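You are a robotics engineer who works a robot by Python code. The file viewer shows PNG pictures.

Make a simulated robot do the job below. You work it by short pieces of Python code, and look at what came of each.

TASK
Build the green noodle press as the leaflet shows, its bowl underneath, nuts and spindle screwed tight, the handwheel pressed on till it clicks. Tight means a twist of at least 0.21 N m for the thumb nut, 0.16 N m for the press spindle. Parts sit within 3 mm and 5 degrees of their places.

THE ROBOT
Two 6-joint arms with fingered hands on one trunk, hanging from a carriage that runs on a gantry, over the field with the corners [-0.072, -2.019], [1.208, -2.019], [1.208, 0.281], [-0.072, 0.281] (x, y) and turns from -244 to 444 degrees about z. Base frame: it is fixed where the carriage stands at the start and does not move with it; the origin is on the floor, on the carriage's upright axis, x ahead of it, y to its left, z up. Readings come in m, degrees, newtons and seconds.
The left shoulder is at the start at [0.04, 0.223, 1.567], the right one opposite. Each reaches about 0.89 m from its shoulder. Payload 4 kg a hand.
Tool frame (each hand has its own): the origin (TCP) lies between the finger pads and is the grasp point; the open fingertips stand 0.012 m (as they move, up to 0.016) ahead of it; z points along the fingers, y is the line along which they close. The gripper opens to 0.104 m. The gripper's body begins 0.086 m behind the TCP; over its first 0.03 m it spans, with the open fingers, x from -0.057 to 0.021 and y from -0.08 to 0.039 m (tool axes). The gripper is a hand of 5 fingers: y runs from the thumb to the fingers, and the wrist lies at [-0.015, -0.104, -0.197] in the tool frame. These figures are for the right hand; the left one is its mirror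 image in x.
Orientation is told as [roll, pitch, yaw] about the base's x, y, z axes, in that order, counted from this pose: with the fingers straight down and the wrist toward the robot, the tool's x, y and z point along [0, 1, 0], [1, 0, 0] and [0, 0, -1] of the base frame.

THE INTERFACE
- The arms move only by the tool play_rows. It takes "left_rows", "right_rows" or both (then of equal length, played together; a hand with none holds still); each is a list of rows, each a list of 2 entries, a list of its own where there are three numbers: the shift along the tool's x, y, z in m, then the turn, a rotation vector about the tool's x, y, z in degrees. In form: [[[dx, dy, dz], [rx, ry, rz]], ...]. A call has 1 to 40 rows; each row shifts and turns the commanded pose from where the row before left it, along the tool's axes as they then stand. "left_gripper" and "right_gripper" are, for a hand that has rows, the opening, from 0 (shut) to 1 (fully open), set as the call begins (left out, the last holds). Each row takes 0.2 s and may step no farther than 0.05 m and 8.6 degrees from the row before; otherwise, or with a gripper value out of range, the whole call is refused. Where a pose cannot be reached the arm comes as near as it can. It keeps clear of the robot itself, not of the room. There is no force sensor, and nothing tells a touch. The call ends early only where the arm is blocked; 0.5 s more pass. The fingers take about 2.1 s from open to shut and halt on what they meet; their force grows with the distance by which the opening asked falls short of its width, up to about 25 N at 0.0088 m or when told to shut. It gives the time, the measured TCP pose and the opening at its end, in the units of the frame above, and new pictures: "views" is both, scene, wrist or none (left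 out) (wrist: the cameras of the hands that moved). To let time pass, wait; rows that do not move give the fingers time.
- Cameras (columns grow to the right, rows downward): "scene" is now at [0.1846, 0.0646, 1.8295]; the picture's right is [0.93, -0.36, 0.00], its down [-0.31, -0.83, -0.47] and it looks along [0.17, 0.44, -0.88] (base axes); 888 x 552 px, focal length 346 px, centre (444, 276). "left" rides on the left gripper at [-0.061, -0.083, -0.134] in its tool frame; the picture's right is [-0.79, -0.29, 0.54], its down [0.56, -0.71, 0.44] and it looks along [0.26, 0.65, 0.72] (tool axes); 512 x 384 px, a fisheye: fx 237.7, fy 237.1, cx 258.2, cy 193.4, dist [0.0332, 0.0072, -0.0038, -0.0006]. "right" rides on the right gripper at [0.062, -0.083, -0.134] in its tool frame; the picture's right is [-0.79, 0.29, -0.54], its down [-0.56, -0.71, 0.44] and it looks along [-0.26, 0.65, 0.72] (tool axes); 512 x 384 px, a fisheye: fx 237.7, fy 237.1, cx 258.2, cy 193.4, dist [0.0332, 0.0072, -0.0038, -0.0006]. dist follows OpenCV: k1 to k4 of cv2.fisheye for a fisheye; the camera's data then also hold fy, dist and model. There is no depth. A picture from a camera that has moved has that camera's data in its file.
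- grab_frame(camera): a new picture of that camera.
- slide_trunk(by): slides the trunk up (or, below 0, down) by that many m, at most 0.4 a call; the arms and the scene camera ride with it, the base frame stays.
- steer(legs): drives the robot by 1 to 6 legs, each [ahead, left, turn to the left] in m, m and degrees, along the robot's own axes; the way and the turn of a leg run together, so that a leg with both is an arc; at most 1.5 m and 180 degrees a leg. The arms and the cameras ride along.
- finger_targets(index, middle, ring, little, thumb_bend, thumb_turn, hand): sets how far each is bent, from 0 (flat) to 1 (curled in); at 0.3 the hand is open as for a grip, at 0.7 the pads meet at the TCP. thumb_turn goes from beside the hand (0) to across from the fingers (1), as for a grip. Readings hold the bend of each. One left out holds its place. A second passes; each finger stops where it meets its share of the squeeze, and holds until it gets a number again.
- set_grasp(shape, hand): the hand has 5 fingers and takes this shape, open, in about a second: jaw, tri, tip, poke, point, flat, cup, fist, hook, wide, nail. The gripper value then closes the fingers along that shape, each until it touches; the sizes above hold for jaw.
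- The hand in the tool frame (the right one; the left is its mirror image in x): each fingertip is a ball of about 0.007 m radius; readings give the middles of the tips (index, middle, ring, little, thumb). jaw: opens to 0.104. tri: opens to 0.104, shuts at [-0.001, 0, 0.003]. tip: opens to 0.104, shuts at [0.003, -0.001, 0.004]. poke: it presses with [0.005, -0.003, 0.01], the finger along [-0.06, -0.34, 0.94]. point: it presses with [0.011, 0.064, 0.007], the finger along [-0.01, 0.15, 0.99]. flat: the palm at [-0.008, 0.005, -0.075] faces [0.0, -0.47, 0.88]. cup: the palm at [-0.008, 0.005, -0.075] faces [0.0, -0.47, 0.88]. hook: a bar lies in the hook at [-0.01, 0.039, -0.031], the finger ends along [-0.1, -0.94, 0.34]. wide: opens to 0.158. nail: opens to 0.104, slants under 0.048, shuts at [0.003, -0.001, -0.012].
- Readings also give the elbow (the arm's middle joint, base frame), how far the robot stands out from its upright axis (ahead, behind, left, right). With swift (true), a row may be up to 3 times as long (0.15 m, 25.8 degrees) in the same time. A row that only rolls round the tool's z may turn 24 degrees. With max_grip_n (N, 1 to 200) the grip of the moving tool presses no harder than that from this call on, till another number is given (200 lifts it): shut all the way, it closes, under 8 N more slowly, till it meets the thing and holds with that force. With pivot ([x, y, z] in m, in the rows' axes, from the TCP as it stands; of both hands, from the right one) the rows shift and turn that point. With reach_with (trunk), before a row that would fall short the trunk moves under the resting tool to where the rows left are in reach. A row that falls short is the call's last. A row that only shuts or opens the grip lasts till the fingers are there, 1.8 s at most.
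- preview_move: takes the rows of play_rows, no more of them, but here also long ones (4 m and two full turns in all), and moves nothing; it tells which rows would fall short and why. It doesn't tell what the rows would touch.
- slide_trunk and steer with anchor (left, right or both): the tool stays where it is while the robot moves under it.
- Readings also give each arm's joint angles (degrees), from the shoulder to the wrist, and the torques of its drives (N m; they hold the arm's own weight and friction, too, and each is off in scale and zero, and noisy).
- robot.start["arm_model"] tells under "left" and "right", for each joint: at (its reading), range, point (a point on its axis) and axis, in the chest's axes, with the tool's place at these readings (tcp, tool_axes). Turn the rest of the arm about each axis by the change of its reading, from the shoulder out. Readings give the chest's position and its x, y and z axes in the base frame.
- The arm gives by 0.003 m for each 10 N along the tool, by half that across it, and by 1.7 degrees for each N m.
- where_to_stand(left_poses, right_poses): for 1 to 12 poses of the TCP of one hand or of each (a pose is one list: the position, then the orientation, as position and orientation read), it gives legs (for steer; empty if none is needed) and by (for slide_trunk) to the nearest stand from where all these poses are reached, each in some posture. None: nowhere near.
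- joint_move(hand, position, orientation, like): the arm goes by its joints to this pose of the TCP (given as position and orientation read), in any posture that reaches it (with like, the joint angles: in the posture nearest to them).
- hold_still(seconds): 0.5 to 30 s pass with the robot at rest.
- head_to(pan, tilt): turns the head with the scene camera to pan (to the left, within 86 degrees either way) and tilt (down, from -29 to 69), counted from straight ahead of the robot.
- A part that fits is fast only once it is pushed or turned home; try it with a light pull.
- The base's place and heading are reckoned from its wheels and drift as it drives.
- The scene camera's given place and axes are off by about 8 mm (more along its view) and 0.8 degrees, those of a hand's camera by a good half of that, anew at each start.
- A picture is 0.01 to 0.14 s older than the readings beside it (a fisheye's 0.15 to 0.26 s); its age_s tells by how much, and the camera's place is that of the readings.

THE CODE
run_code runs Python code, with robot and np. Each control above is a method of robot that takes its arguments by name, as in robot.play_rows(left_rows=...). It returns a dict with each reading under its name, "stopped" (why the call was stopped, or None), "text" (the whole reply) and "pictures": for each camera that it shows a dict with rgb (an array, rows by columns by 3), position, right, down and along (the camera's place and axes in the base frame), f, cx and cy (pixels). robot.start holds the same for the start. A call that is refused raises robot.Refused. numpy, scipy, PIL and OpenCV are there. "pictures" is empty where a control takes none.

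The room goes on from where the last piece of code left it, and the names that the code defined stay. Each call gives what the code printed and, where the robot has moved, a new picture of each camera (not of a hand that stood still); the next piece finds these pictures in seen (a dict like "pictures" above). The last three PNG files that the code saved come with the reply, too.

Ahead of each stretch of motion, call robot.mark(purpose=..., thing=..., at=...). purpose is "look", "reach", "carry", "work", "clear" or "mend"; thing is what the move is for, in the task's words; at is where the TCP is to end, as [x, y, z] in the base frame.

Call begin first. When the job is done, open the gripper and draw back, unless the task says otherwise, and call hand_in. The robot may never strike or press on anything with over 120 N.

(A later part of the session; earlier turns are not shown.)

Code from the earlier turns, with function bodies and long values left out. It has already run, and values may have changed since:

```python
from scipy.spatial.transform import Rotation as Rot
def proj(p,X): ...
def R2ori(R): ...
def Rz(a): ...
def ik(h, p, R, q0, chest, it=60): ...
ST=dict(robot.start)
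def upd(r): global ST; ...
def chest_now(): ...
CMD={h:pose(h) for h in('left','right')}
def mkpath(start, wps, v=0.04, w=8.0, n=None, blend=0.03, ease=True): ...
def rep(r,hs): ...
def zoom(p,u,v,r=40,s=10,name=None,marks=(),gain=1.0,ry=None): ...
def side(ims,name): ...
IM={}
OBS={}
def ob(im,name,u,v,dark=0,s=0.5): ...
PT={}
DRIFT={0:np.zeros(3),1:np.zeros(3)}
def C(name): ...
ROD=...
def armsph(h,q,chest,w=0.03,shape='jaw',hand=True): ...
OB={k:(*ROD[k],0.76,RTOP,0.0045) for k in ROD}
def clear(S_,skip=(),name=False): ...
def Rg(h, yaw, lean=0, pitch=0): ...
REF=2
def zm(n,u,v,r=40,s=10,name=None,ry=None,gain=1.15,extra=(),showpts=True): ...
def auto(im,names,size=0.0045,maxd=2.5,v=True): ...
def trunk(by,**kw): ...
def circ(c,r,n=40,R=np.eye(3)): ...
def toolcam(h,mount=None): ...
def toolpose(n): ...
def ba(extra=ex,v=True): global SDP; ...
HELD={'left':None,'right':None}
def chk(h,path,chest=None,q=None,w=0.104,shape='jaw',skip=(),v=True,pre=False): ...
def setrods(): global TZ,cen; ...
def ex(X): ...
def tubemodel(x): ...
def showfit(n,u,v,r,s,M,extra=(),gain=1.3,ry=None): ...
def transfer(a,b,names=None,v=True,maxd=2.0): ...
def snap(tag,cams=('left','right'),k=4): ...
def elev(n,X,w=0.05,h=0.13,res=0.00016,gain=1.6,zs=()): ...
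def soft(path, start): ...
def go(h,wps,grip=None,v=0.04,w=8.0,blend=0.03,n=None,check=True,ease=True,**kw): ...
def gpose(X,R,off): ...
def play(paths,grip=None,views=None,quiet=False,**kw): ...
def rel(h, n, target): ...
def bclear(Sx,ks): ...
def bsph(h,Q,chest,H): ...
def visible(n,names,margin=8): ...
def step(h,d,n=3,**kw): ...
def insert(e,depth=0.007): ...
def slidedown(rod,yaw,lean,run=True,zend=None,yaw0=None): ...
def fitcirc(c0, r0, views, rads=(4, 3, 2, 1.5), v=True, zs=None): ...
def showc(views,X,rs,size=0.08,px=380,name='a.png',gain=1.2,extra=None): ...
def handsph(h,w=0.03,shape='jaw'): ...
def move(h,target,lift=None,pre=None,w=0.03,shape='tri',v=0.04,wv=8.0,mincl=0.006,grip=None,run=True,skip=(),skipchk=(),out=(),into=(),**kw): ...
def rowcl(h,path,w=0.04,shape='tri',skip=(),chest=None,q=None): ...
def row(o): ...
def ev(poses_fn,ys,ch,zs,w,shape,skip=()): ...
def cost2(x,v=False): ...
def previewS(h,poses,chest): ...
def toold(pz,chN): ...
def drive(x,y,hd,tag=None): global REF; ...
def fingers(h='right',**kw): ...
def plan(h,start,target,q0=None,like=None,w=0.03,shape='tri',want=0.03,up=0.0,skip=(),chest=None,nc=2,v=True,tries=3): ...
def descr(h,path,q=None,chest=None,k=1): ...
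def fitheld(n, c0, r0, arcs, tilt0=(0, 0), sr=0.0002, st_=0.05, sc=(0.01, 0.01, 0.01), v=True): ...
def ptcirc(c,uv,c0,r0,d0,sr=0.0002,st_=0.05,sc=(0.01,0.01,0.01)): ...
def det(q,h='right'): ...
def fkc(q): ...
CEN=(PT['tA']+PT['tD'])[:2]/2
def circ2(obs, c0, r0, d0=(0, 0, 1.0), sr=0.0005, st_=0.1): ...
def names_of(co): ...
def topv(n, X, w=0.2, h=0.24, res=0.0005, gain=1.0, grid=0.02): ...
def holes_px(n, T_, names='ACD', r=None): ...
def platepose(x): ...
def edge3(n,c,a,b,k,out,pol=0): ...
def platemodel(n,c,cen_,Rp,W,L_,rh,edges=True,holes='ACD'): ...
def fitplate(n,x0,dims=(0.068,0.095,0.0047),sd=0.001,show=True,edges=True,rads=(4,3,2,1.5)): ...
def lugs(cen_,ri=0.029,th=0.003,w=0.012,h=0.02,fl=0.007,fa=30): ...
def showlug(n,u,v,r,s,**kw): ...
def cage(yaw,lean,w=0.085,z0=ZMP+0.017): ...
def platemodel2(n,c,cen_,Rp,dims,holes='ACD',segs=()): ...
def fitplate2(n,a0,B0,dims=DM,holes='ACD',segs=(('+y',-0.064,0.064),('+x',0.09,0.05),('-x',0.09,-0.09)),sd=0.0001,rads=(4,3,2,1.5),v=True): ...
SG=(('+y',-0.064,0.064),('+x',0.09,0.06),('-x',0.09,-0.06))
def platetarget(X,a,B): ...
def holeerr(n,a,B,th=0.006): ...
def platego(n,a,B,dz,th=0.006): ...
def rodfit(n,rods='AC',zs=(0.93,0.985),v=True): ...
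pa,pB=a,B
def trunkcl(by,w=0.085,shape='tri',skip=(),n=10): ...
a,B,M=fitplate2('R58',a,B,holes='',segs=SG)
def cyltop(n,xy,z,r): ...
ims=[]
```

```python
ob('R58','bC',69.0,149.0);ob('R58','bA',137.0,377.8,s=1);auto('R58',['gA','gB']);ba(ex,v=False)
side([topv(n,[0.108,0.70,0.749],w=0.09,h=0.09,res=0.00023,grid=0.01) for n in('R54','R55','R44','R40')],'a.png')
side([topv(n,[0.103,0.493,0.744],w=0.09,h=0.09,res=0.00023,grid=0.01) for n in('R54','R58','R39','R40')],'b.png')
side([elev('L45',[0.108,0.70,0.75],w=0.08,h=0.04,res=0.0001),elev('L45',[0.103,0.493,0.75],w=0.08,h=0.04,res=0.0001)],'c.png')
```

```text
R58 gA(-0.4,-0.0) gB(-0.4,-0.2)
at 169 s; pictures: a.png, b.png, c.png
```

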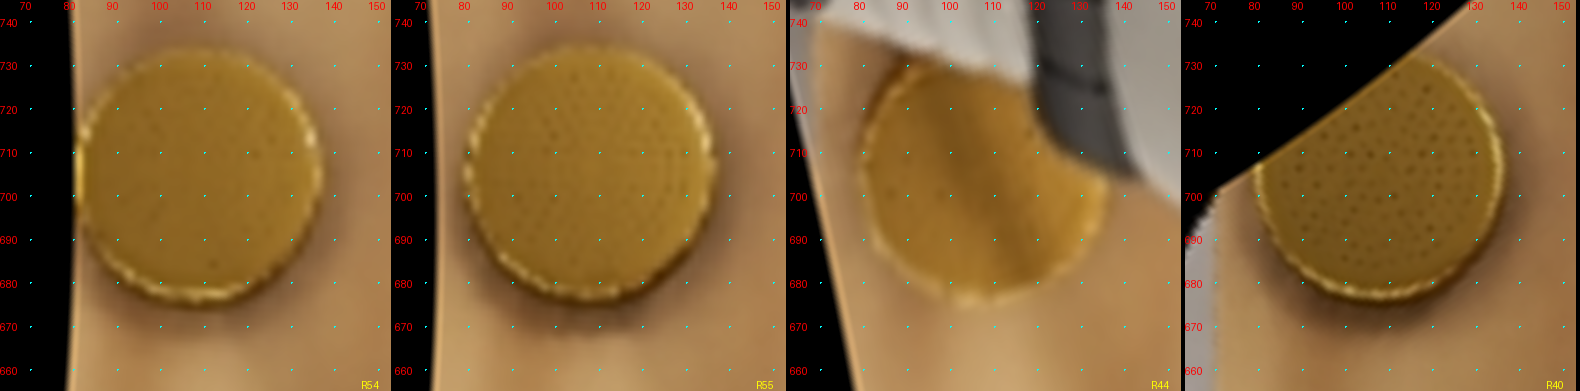

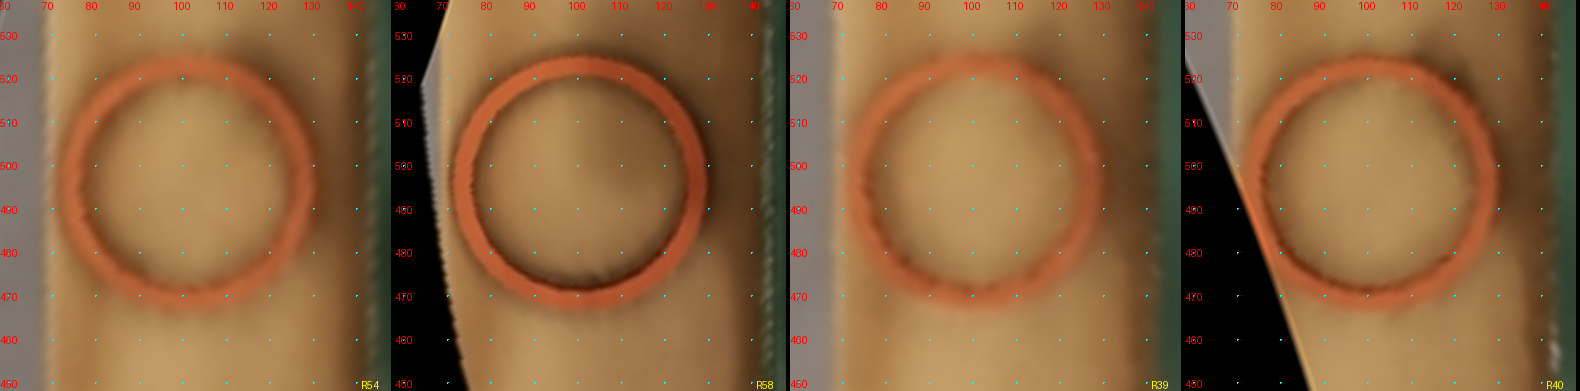

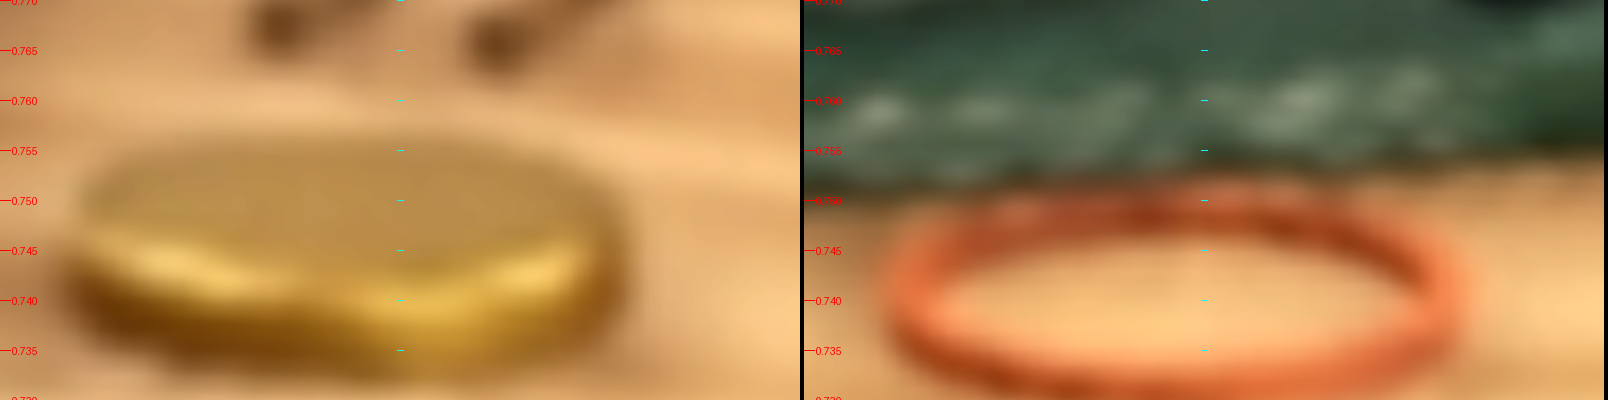

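```python
DIE=np.array([0.108,0.7052,0.749]);RING=np.array([0.101,0.496,0.7444]);ZP=0.8368
# the plate on the spacers as obstacle
for i,(x,y) in enumerate([(x,y) for x in(-0.045,0,0.045) for y in(-0.072,-0.036,0,0.036,0.072)]): OB['pl%d'%i]=(CEN[0]+x,CEN[1]+y,0.829,ZP,0.028)
PLS=tuple('pl%d'%i for i in range(15))
for i,an in enumerate((45,135,225,315)): OB['lug%d'%i]=(CEN[0]+0.033*np.cos(np.radians(an)),CEN[1]+0.033*np.sin(np.radians(an)),0.83,0.864,0.007)
LUGS=tuple('lug%d'%i for i in range(4))
p,R=CMD['right'];RD=Rg('right',-2)
def trypath(wps,w=0.085,shape='tri',skip=(),v=0.035,wv=8,blend=0.015,h='right',d=True):
    path=soft(mkpath(CMD[h],wps,v,wv,blend=blend),CMD[h]);c=chk(h,path,w=w,shape=shape,pre=True,skip=skip);rowcl(h,path,w=w,shape=shape,skip=skip)
    if d: descr(h,path)
    return path
path=trypath([(p+[0,0,0.045],R),(np.array([0.16,0.524,0.905]),Rg('right',8,-4)),(np.array([0.095,0.55,0.90]),Rg('right',0)),(np.array([0.09,0.64,0.87]),RD),(np.array([0.108,0.701,0.80]),RD)],w=0.095)
```

```text
chk right n 16 err 0.0000 margin 2 step 8 clear 0.006 lug0 row 0 end [  3.  -5.   0.  68. -38. -90. 122.]  | right hand would fall short: row 5, 6, 7, 8, 9 (row 5: the arm would meet the robot's body; short by 0.006 m and 3.0 degrees; another posture of the arm reaches the last pose; with reach_with the robot looks for a place from which the rows are in reach)
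5:lug0 16:lug0 20:A 24:lug0 26:lug0 28:A 26:C 19:C 9:C 7:C 19:C 26:pl4 36:C 38:pl4 39:pl4 40:pl4
[0.218 0.513 0.862] [-21.  -2.  39.] [-35.  -6. 106. -49. -80.  76.]
[0.217 0.514 0.888] [-21.  -2.  39.] [-36.  -6. 111. -49. -83.  73.]
[0.205 0.516 0.896] [-17.  -2.  32.] [-35.  -8. 113. -49. -86.  77.]
[0.192 0.518 0.899] [-14.  -2.  25.] [-34. -10. 113. -49. -88.  83.]
[0.18  0.52  0.901] [-10.  -2.  19.] [-33. -12. 114. -49. -90.  89.]
[0.168 0.523 0.904] [-6. -1. 12.] [-32. -14. 114. -49. -91.  94.]
[0.144 0.53  0.904] [-3. -0.  6.] [-29. -17. 113. -51. -92. 100.]
[0.114 0.543 0.901] [-1. -0.  2.] [-25. -21. 109. -55. -92. 104.]
[0.094 0.565 0.895] [ 0.  0. -0.] [-20. -21. 104. -55. -94. 108.]
[0.092 0.597 0.884] [ 0.  0. -1.] [-15. -18.  99. -52. -97. 110.]
[0.091 0.628 0.874] [ 0.  0. -2.] [-10. -14.  93. -48. -98. 112.]
[0.094 0.654 0.854] [ 0.  0. -2.] [ -5. -11.  86. -45. -97. 115.]
[0.1   0.675 0.829] [ 0.  0. -2.] [ -2.  -8.  79. -41. -94. 118.]
[0.105 0.692 0.81 ] [ 0.  0. -2.] [  1.  -6.  72. -39. -91. 121.]
[0.107 0.699 0.802] [ 0.  0. -2.] [  3.  -6.  69. -39. -90. 121.]
[0.108 0.701 0.8  ] [ 0.  0. -2.] [  3.  -5.  68. -38. -90. 122.]
at 169 s; pictures: scene
```

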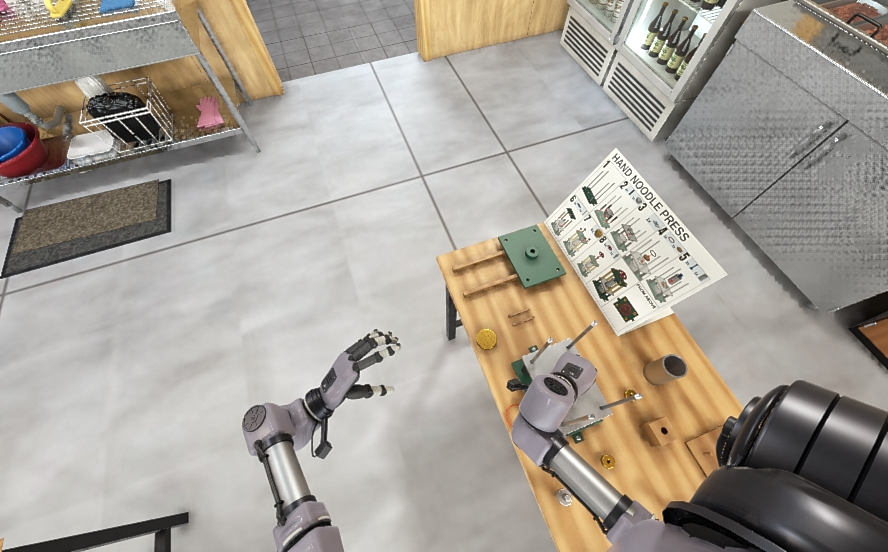

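```python
qs=np.array([-10,-3,0,85,-42,-85,115.])
def scan(poses,ch,w=0.07,q0=qs,skip=('table',)):
    o=[];q=q0.copy()
    for p_,R_ in poses:
        q2,e=ik('right',np.array(p_,float),R_,q,ch)[:2]
        if e>0.002: q2,e=ik('right',np.array(p_,float),R_,q0,ch)[:2]
        q=q2;cl=clear(armsph('right',q,ch,w,'tri',hand=False),skip,name=True);o.append((q,e,cl))
    return o
def fmt(o): return ' | '.join(('X' if e>0.002 else '%d,%d,%d,%d c%d'%(q[1],q[3],q[5],q[6],min(99,cl[0]*1e3))) for q,e,cl in o)
A_=[((0.108,0.701,0.755),Rg('right',-2)),((0.095,0.55,0.90),Rg('right',0)),((0.218,0.512,0.85),Rg('right',-2)),((0.084,0.516,0.735),Rg('right',-50)),((0.086,0.474,0.735),Rg('right',55,-10)),((0.486,0.463,0.82),Rg('right',30))]
for y0,hd in((0.249,125),(0.249,135),(0.18,120),(0.18,128),(0.12,113),(0.12,120),(0.06,108),(0.06,114)):
    for z in(1.36,1.43):
        print(y0,hd,z,fmt(scan(A_,np.array([-0.067,y0,z,hd]))))
```

```text
0.249 125 1.36 4,86,-100,127 c-3 | -19,126,-108,106 c99 | 4,127,-101,129 c19 | X | -20,96,-54,93 c75 | X
0.249 125 1.43 3,68,-88,132 c32 | -15,114,-101,117 c99 | 3,112,-92,133 c26 | X | -14,79,-52,106 c65 | X
0.249 135 1.36 13,94,-103,138 c-36 | -11,131,-115,119 c95 | 8,129,-99,145 c13 | X | -18,98,-58,102 c68 | X
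0.249 135 1.43 10,76,-90,140 c20 | -9,119,-106,128 c99 | 5,114,-90,145 c20 | X | -13,80,-55,113 c61 | X
0.18 120 1.36 4,70,-96,122 c28 | -11,117,-114,102 c99 | 10,121,-108,123 c18 | -2,87,-115,169 c82 | -15,95,-59,82 c79 | X
0.18 120 1.43 3,49,-82,129 c64 | -9,106,-105,112 c99 | 8,107,-97,126 c26 | -2,69,-101,171 c78 | -11,77,-54,96 c73 | 40,83,-37,145 c94
0.18 128 1.36 12,78,-99,128 c-3 | X | 18,125,-108,139 c7 | X | -12,97,-62,89 c73 | X
0.18 128 1.43 9,58,-86,132 c44 | -2,111,-110,121 c99 | 13,110,-97,137 c19 | X | -9,80,-57,101 c69 | X
0.12 113 1.36 1,45,-86,121 c63 | -11,104,-112,98 c99 | 8,110,-108,111 c30 | -4,71,-112,163 c99 | -13,90,-60,73 c83 | X
0.12 113 1.43 X | -9,93,-103,108 c99 | 6,96,-97,116 c34 | -3,49,-97,167 c98 | -10,71,-53,87 c80 | 43,84,-43,122 c94
0.12 120 1.36 7,55,-91,122 c45 | X | 17,115,-111,123 c16 | 1,78,-114,168 c84 | -10,93,-64,79 c76 | X
0.12 120 1.43 6,25,-73,131 c99 | -3,99,-108,113 c99 | 12,101,-99,125 c24 | 1,58,-100,170 c85 | -7,75,-56,91 c77 | 44,82,-39,136 c94
0.06 108 1.36 X | -10,89,-109,98 c99 | 5,97,-105,104 c38 | -5,50,-106,161 c99 | -12,81,-61,69 c85 | 56,95,-53,115 c91
0.06 108 1.43 X | -9,79,-100,107 c99 | 4,83,-94,110 c39 | X | -9,62,-53,83 c84 | 40,78,-47,101 c78
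0.06 114 1.36 3,4,-69,129 c99 | -4,95,-114,101 c99 | 12,102,-109,111 c29 | 0,58,-109,163 c99 | -8,85,-64,72 c78 | 65,95,-47,138 c94
0.06 114 1.43 X | -4,84,-104,109 c99 | 10,88,-97,116 c34 | 0,28,-89,167 c99 | -6,66,-55,85 c81 | 44,79,-44,114 c90
at 169 s; pictures: none, as the robot has not moved
```

```python
robot.mark(purpose='clear',thing='middle plate',at=[0.218,0.513,0.90])
p,R=CMD['right']
play({'right':[(p+[0,0,0.005],R),(p+[0,0,0.007],R),(p+[0,0,0.007],R)]},{'right':0.93});print(ST['right_fingertips'],ST['right_grip_width'])
step('right',[0,0.001,0.042],3);print(ST['right_fingertips'],ST['right_grip_width'])
NS=np.array([-0.067,0.12,1.41,119.])
q=np.array(ST['right_joint angles']);c0_=np.array(chest_now())
for f in np.linspace(0,1,6):
    ch=c0_+(NS-c0_)*f;ch[2]=c0_[2];q,e=ik('right',*CMD['right'],q,ch)[:2];print(ch.round(3),q.round(),round(e,4),clear(armsph('right',q,ch,0.1,'tri'),name=True),clear(armsph('right',q,ch,0.1,'tri',hand=False),name=True))
snap('60');side([zm('R60',200,215,168,2.35),zm('L60',430,270,60,6.6,showpts=False)],'a.png')
```

```text
right [0.2213 0.5121 0.8569] [-21.5, -2.0, 39.1] err mm [ 3.4 -1.3  1.3] deg 0.12 w 0.0945 q [-35.0, -5.0, 0.0, 105.1, -48.7, -80.1, 76.6]
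[[0.0104, 0.0507, 0.005], [-0.0093, -0.0031, -0.0552], [-0.0272, -0.006, -0.0631], [-0.0432, -0.0076, -0.0688], [-0.0006, -0.052, 0.0047]] 0.0945
right [0.2204 0.5164 0.8994] [-21.6, -2.1, 38.9] err mm [2.5 2.  1.8] deg 0.30 w 0.0977 q [-36.3, -5.9, 0.0, 113.7, -48.6, -84.7, 70.8]
[[0.0108, 0.0538, 0.0041], [-0.0101, -0.0047, -0.0469], [-0.0253, -0.0069, -0.0557], [-0.0419, -0.0087, -0.0613], [-0.0004, -0.0558, 0.0035]] 0.0977
[ -0.068   0.249   1.434 111.876] [-36.  -6.   0. 113. -49. -84.  71.] 0.0 (np.float64(0.01835323159204083), 'D') (np.float64(0.05967586247708229), 'A')
[ -0.067   0.223   1.434 113.301] [-33.  -3.   0. 112. -46. -87.  72.] 0.0 (np.float64(0.018340812982517427), 'D') (np.float64(0.05657816463097375), 'A')
[ -0.067   0.197   1.434 114.726] [-31.   0.   0. 111. -43. -90.  72.] 0.0 (np.float64(0.018340994903344232), 'D') (np.float64(0.05368669581847194), 'A')
[ -0.067   0.172   1.434 116.15 ] [-28.   4.   0. 110. -39. -93.  73.] 0.0 (np.float64(0.01834112307826625), 'D') (np.float64(0.050839406782342604), 'A')
[ -0.067   0.146   1.434 117.575] [-26.   7.   0. 108. -36. -95.  75.] 0.0 (np.float64(0.018341202221636467), 'D') (np.float64(0.04771890760303741), 'A')
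[ -0.067   0.12    1.434 119.   ] [-23.  10.   0. 106. -32. -97.  76.] 0.0 (np.float64(0.018341254604856853), 'D') (np.float64(0.04512451981543474), 'A')
at 171 s; pictures: scene, right, a.png
```

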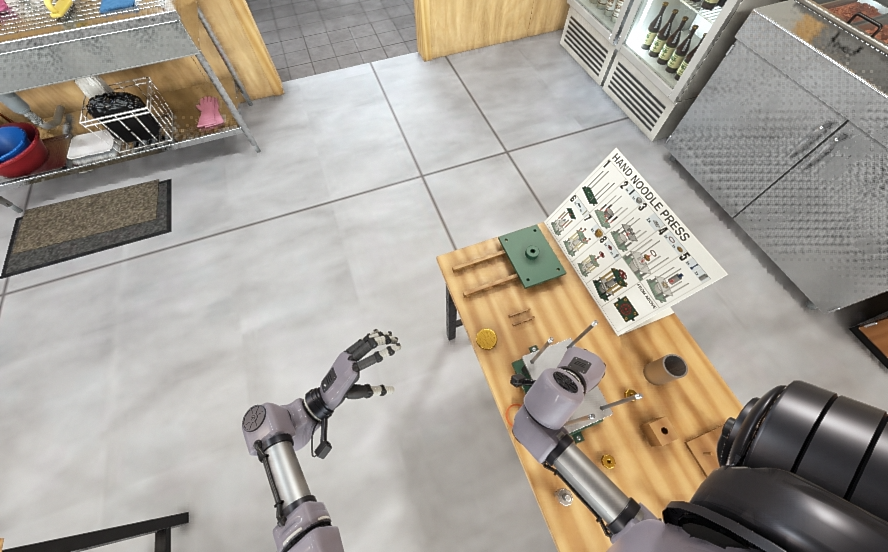

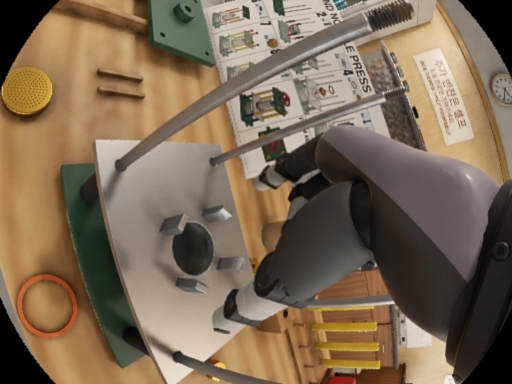

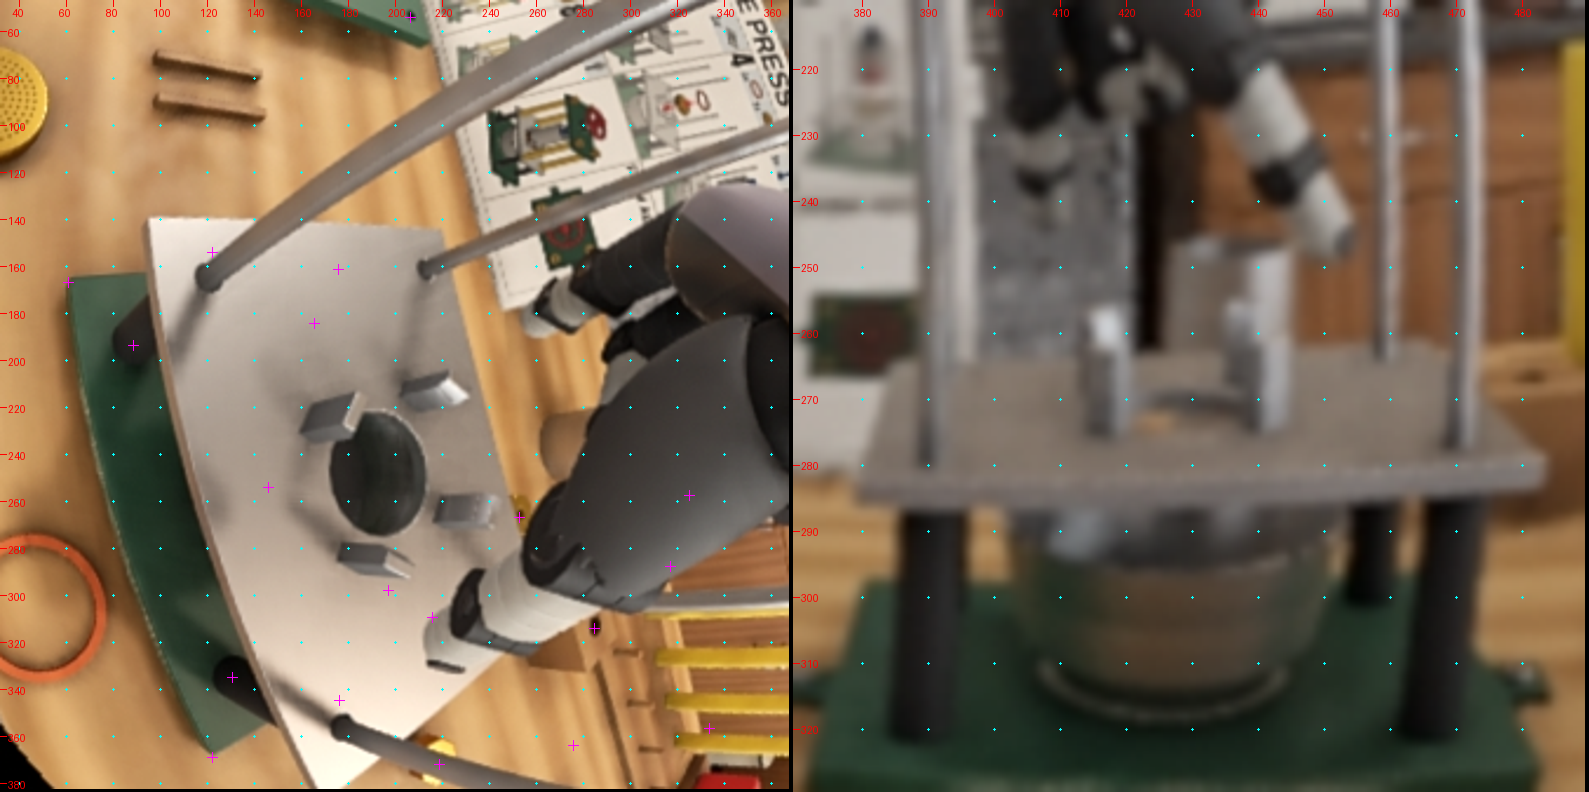

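```python
ob('R60','bC',61,165.0);ob('R60','bA',122.0,367.0,s=1);auto('R60',['gA','gB','boss','blk','n1']);
def drive(x,y,hd,anchor=None):
    global REF
    c=np.array(chest_now());dh=hd-c[3];th=np.radians(dh);d=Rz(-(c[3]+dh/2))@[x-c[0],y-c[1],0]
    if abs(th)>1e-3: d=d*(th/2)/np.sin(th/2)
    kw={'anchor':anchor} if anchor else {}
    r=upd(robot.steer(legs=[[float(d[0]),float(d[1]),float(dh)]],**kw));print(r['stopped'],np.array(chest_now()))
    c2=np.array(chest_now());Z=Rz(c2[3]-c[3])
    for h in('left','right'):
        if anchor not in(h,'both'): CMD[h]=(Z@(CMD[h][0]-c[:3])+np.r_[c2[:2],c[2]],Z@CMD[h][1])
    rep(r,['left','right']);REF=max(DRIFT)+1;DRIFT[REF]=np.zeros(3);return r
ba(ex,v=False);print(toolpose('R60')[0],CMD['right'][0])
robot.mark(purpose='reach',thing='die',at=[0.108,0.701,0.755])
r=drive(-0.067,0.12,119,anchor='right');print(r['text'][:300])
snap('61');side([zm('R61',200,215,168,2.35),zm('L61',400,270,90,4.4)],'a.png')
```

```text
R60 gA(0.4,-1.0) gB(0.3,-0.8) boss(0.4,-0.8) blk(0.4,-0.6) n1(0.6,-1.0)
[0.2207 0.5156 0.8991] [0.2179 0.5144 0.8976]
None [ -0.0667   0.1157   1.4336 118.8821]
left [-0.194   0.5195  0.9641] [-50.2, -50.7, 63.7] err mm [0.9 3.7 1. ] deg 0.16 w 0.1037 q [19.8, -8.2, 0.0, 55.2, 90.2, -90.9, -75.2]
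right [0.2216 0.5135 0.8992] [-21.4, -1.6, 39.2] err mm [ 3.7 -0.9  1.6] deg 0.50 w 0.0977 q [-23.2, 11.1, 0.0, 106.6, -31.1, -97.1, 75.8]
time: 174.6
left_position: [-0.194, 0.5195, 0.9641]
left_orientation: [-50.2, -50.7, 63.7]
left_grip_width: 0.1037
left_shape: jaw
left_bend: [0.3, 0.3, 0.3, 0.3, 0.3, 0.98]
left_fingertips: [[-0.0107, 0.0578, 0.0025], [0.0103, 0.0591, 0.0039], [0.0305, 0.0583, 0.0008], [0.0546, 0.0551, -0.0184], [0
at 175 s; pictures: scene, right, left, a.png
```

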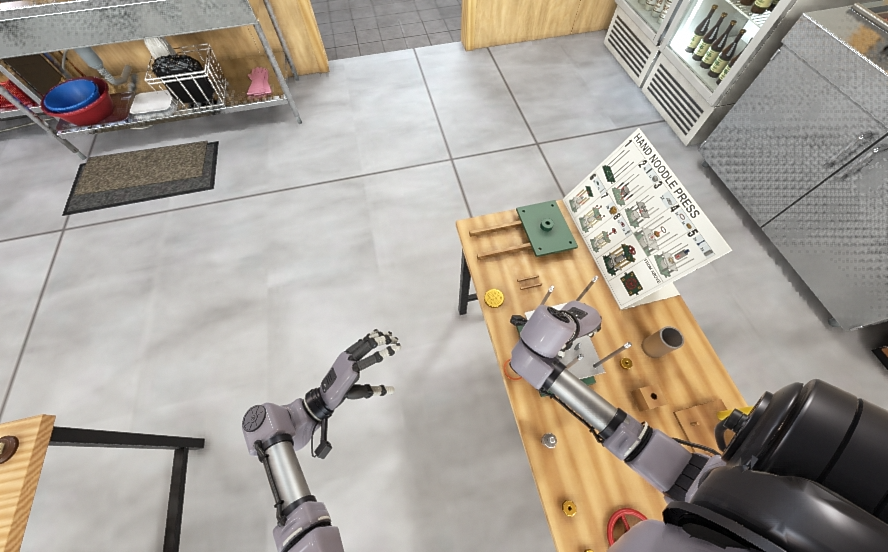

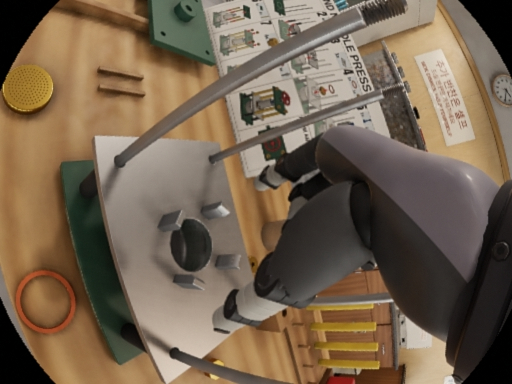

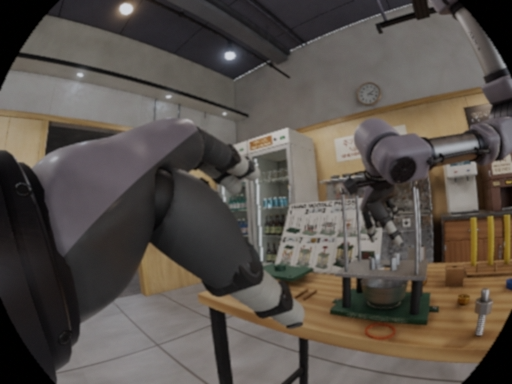

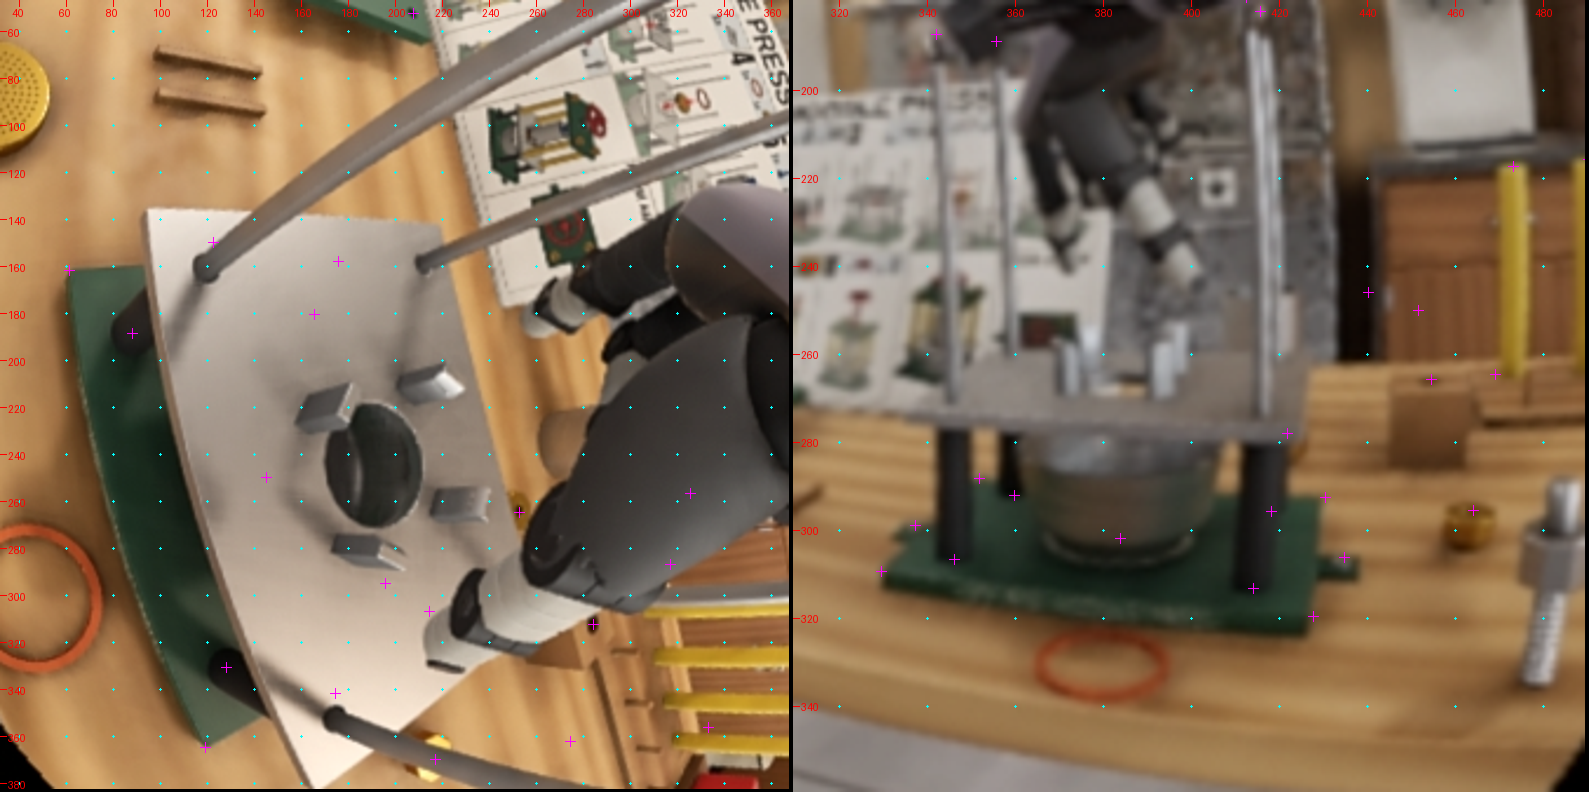

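```python
transfer('R60','R61');ob('R61','bC',60.5,161.0);ob('R61','bA',119.2,363.3,s=0.8)
ob('L61','bC',329.8,309.3,s=0.7);ob('L61','bA',426.5,319.5,s=0.7);auto('L61',['blk'],maxd=2);ob('L61','y1',472.8,217.2,s=0.8)
for n,uv in(('R60',[(95.2,139.0),(219.8,144.3)]),('R61',[(94.2,135.2),(218.8,142.7)])):
    ob(n,'pC',*uv[0]);ob(n,'pD',*uv[1],s=0.7)
PT['pC']=np.array([0.150,0.611,ZP]);PT['pD']=np.array([0.286,0.611,ZP])
for n,uv in(('R59',[(118.8,110.7)]),): ob(n,'pC',*uv[0])
ob('R59','bC',68.7,149.0)
old=np.array(CEN).copy();ba(ex,v=False);setrods();print(CEN,old,PT['pC'],PT['pD'],DRIFT)
sh=np.r_[CEN-old,0];DIE=DIE+sh;RING=RING+sh
print(toolpose('R61')[0]-CMD['right'][0],R2ori(toolpose('R61')[1]),R2ori(CMD['right'][1]))
p,R=CMD['right']
path=trypath([(np.array([0.16,0.522,0.905]),Rg('right',10,-5)),(np.array([0.088,0.54,0.90]),Rg('right',3)),(np.array([0.082,0.63,0.875]),RD),(np.r_[DIE[:2]+[-0.003,-0.004],0.825],RD)],w=0.085)
```

```text
R61 bC(0.0,0.6) bA(0.5,0.0) gA(-0.3,0.1) gB(-0.4,-0.0) boss(-0.3,0.1) blk(-0.2,0.5)
L61 blk(-0.4,0.4)
[0.218  0.5163] [0.218  0.5163] [0.1509 0.6117 0.8378] [0.3044 0.6177 0.8227] {0: array([-0.0015,  0.0011, -0.0007]), 1: array([ 0.0003,  0.0016, -0.0014]), 2: array([ 0.    ,  0.0001, -0.0006]), 3: array([-0.    ,  0.0006, -0.0004]), 4: array([0., 0., 0.])}
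[ 0.0042 -0.0016  0.0026] [-21.3544  -1.6878  39.2375] [-21.4857  -2.0891  39.1726]
chk right n 14 err 0.0001 margin 9 step 9 clear 0.016 C row 7 end [ 19.   6.   0.  51. -26. -90. 123.]  | every row is in reach
19:A 22:A 25:A 27:A 25:A 26:C 27:C 16:C 19:C 31:pl4 37:C 46:C 48:pl4 48:pl4
[0.212 0.515 0.898] [-20.  -2.  36.] [-22.  10. 106. -32. -98.  78.]
[0.201 0.517 0.9  ] [-17.  -2.  31.] [ -20.    9.  106.  -32. -100.   83.]
[0.188 0.518 0.901] [-13.  -2.  24.] [ -19.    7.  106.  -31. -102.   90.]
[0.174 0.52  0.903] [-9. -1. 17.] [ -18.    6.  106.  -31. -104.   97.]
[0.156 0.523 0.905] [-5. -0. 10.] [ -16.    4.  106.  -31. -106.  103.]
[0.122 0.531 0.902] [-2. -0.  6.] [ -12.   -1.  103.  -36. -106.  106.]
[0.091 0.543 0.899] [-0. -0.  3.] [  -8.   -5.   98.  -40. -105.  110.]
[0.086 0.576 0.89 ] [0. 0. 1.] [  -2.   -3.   91.  -36. -105.  114.]
[0.083 0.609 0.881] [ 0.  0. -1.] [   3.   -1.   84.  -33. -105.  116.]
[0.086 0.641 0.867] [ 0.  0. -2.] [   8.    2.   75.  -30. -102.  119.]
[0.094 0.668 0.848] [ 0.  0. -2.] [ 13.   4.  65. -28. -97. 121.]
[0.101 0.69  0.833] [ 0.  0. -2.] [ 17.   5.  56. -27. -92. 122.]
[0.104 0.699 0.827] [ 0.  0. -2.] [ 19.   6.  52. -26. -90. 122.]
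[0.105 0.701 0.825] [ 0.  0. -2.] [ 19.   6.  51. -26. -90. 123.]
at 175 s; pictures: scene
```

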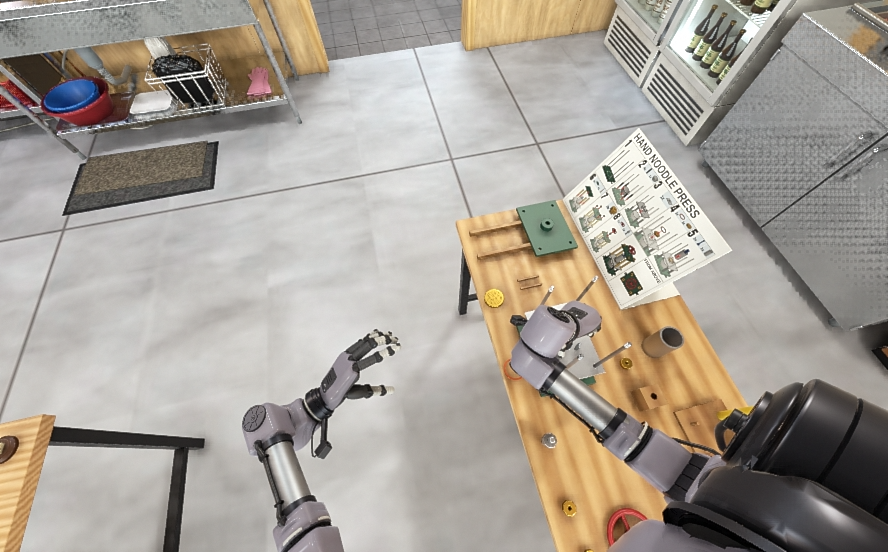

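```python
ex0=ex
def ex(X):
    r=ex0(X)
    if 'pC' in X and 'pD' in X: r+=list((X['pD']-X['pC']-[0.1362,0,0])/0.0003)
    return r
PT['pD']=PT['pC']+[0.1362,0,0];ba(ex,v=False)
path=trypath([(np.array([0.16,0.523,0.905]),Rg('right',10,-5)),(np.array([0.078,0.538,0.90]),Rg('right',3)),(np.array([0.075,0.63,0.875]),RD),(np.r_[DIE[:2]+[-0.003,-0.004],0.822],RD)],w=0.085,d=False)
play({'right':path},{'right':0.87});print(ST['right_fingertips'],ST['right_grip_width'])
trunk(-0.03)
snap('62');auto('R62',['gA','gB','gC','gD','boss'],maxd=3)
side([zm('R62',256,192,190,2.05,ry=190),zm('L62',300,260,70,5.6)],'a.png')
```

```text
chk right n 15 err 0.0001 margin 9 step 9 clear 0.019 A row 0 end [ 20.   6.   0.  50. -26. -89. 123.]  | every row is in reach
19:A 22:A 25:A 27:A 26:A 28:C 30:C 31:C 26:C 29:C 33:pl4 40:C 46:pl4 47:pl4 48:pl4
right [0.106  0.7009 0.8244] [-0.4, 0.2, -2.1] err mm [ 1.  -0.3  2.4] deg 0.46 w 0.0906 q [19.2, 6.2, 0.0, 51.5, -25.9, -89.9, 122.3]
[[0.0094, 0.0511, 0.0044], [-0.0101, -0.0047, -0.0469], [-0.0261, -0.0064, -0.0543], [-0.0415, -0.0099, -0.0618], [0.0002, -0.0543, 0.0032]] 0.0906
trunk [-0.0667, 0.1172, 1.403] -0.03059999999999996
left [-0.1942  0.5172  0.935 ] [-50.3, -50.7, 63.7] err mm [0.7 1.4 1.9] deg 0.22 w 0.1037 q [19.7, -8.2, 0.0, 55.5, 90.2, -90.9, -75.0]
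right [0.107  0.7    0.7962] [-0.4, 0.2, -2.1] err mm [ 2.  -1.2  4.2] deg 0.46 w 0.0906 q [19.0, 6.2, 0.0, 51.8, -25.9, -90.1, 122.2]
R62 gA(1.0,-0.4) gB(1.0,-0.3) gC(1.2,-0.4) boss(0.1,1.1)
at 180 s; pictures: scene, right, left, a.png
```

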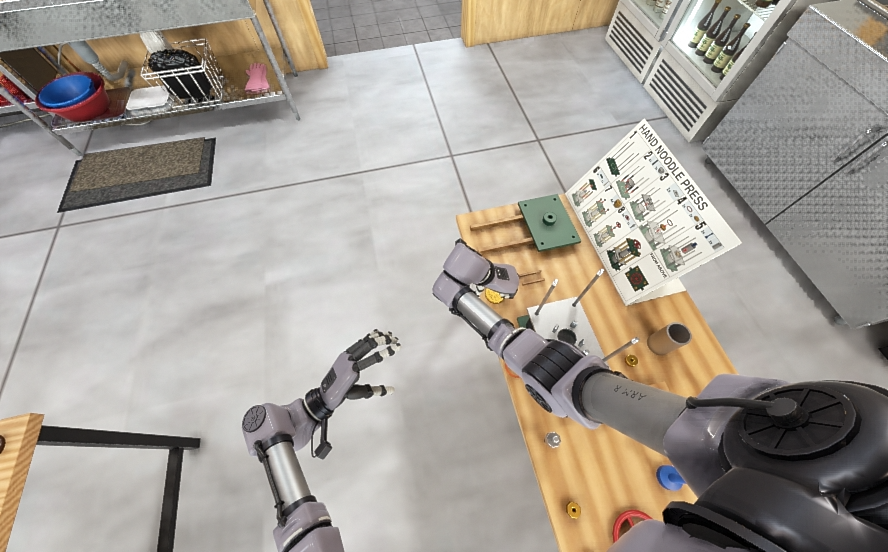

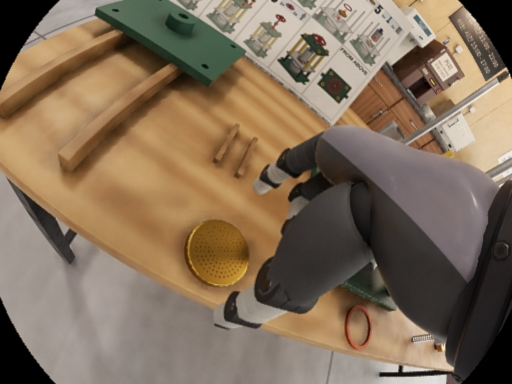

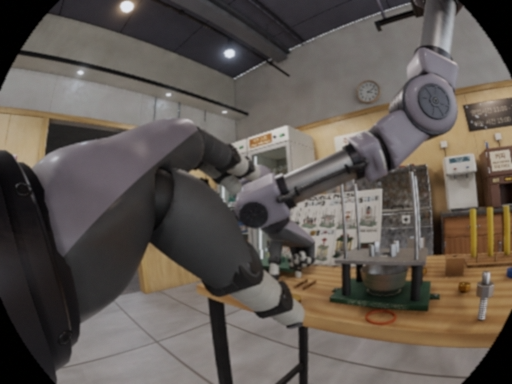

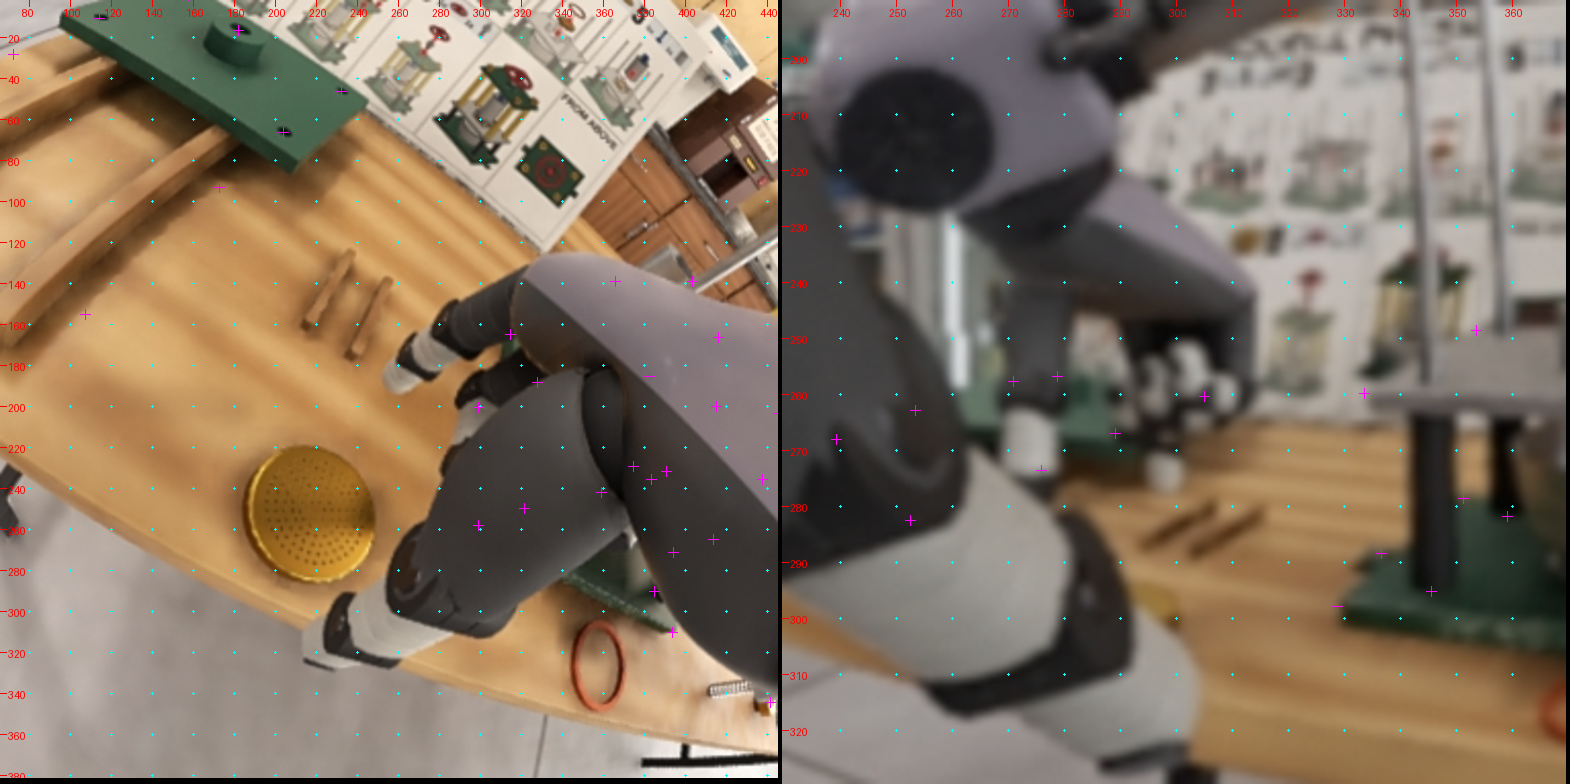

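```python
OBS.pop(('R62','boss'),None);transfer('L61','L62');ob('R62','bA',393.5,310.2,s=1.0);ba(ex,v=False)
views=[('R62',0,350),('R55',0,350),('R60',0,350),('R61',0,350),('R46',0,0)][:4]
x,M=fitcirc(DIE-[0,0,0.001],0.0285,[('R62',100,260),('R55',100,260),('R60',100,260),('R61',100,260),('R44',150,260)],rads=(3,2,1.5))
x2,M2=fitcirc(np.r_[x[:2],0.742],0.0285,[('R62',-80,80),('R55',-80,80),('R60',-80,80),('R61',-80,80)],rads=(2,1.5))
side([showfit('R62',217,253,42,9,M+M2),showfit('R61',28,88,30,12.5,M+M2)],'a.png');print(toolpose('R62')[0],CMD['right'][0])
```

```text
L62 bC(-0.3,-0.2) bA(0.3,0.1)
fit mm [108.1  705.24 750.64  28.58] sd [0.13 0.12 0.43 0.23] rms 1.01
fit mm [108.5  705.8  739.5   28.03] sd [0.13 0.11 0.51 0.18] rms 1.4
[0.1065 0.6994 0.796 ] [0.105  0.7012 0.792 ]
at 180 s; pictures: a.png
```

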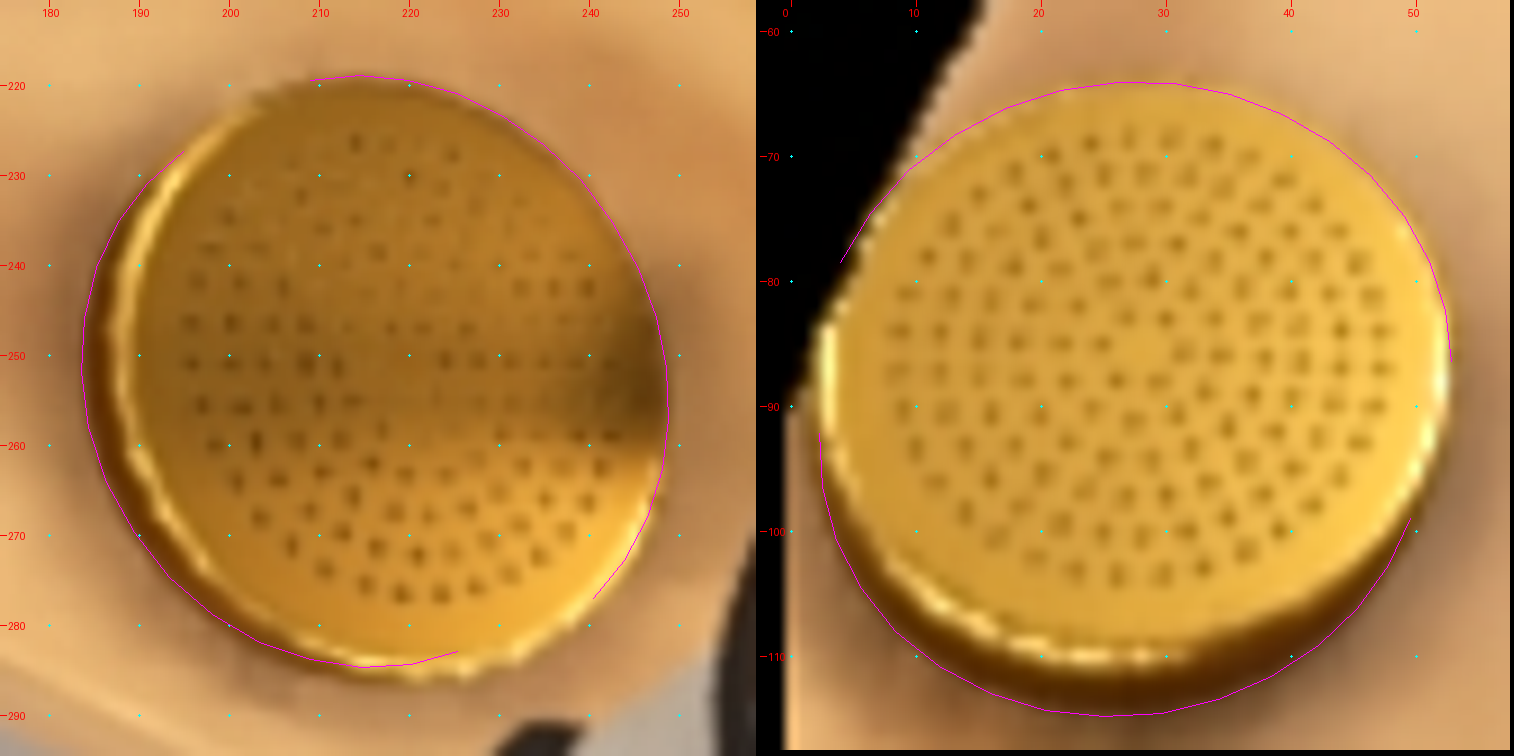

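```python
DIE=np.array([0.1082,0.7053,0.7505])
tg=rel('right','R62',gpose(np.r_[DIE[:2],0.7490],RD,[0.004,0,0.0065]));print(tg[0])
go('right',[(tg[0]+[0,0,0.02],tg[1]),(tg[0]+[0,0,0.0008],tg[1])],grip=0.72,v=0.016,blend=0.005,max_grip_n=12)
print(ST['right_fingertips'],ST['right_grip_width'])
snap('63');auto('R63',['gA','gB'],maxd=3);ba(ex,v=False);p,R=toolpose('R63');print(p)
tc=toolcam('right');a0=R.T@(DIE-p)
cd,dd,M=fitheld('R63',a0,0.0285,[(-170,-60),(-60,20)],sr=0.0001,st_=0.003);print(cd,a0)
side([zoom(IM['R63'],250,245,80,4.9,marks=[proj(tc,circ(cd,0.0285))]),zm('L63',295,290,30,13,showpts=False)],'a.png')
```

```text
[0.1065 0.7031 0.7515]
right [0.1088 0.7025 0.7561] [0.1, 0.1, -2.0] err mm [ 2.3 -0.6  3.8] deg 0.46 w 0.0739 q [23.7, 5.8, 0.0, 36.5, -27.3, -80.2, 127.4]
[[0.0108, 0.0438, 0.0044], [-0.0101, -0.0047, -0.0469], [-0.0261, -0.0064, -0.0543], [-0.0415, -0.0099, -0.0618], [-0.0004, -0.0455, 0.0029]] 0.0739
R63 gA(-0.4,1.0) gB(-0.3,0.7)
[0.1083 0.7027 0.7569]
fit mm [ 3.19 -1.07  5.73 28.5  -0.07 -0.03] sd [0.27 0.61 1.03 0.1  0.3  0.3 ] rms 0.7
[ 0.0032 -0.0011  0.0057] [ 0.0026 -0.0002  0.0064]
at 181 s; pictures: scene, right, a.png
```

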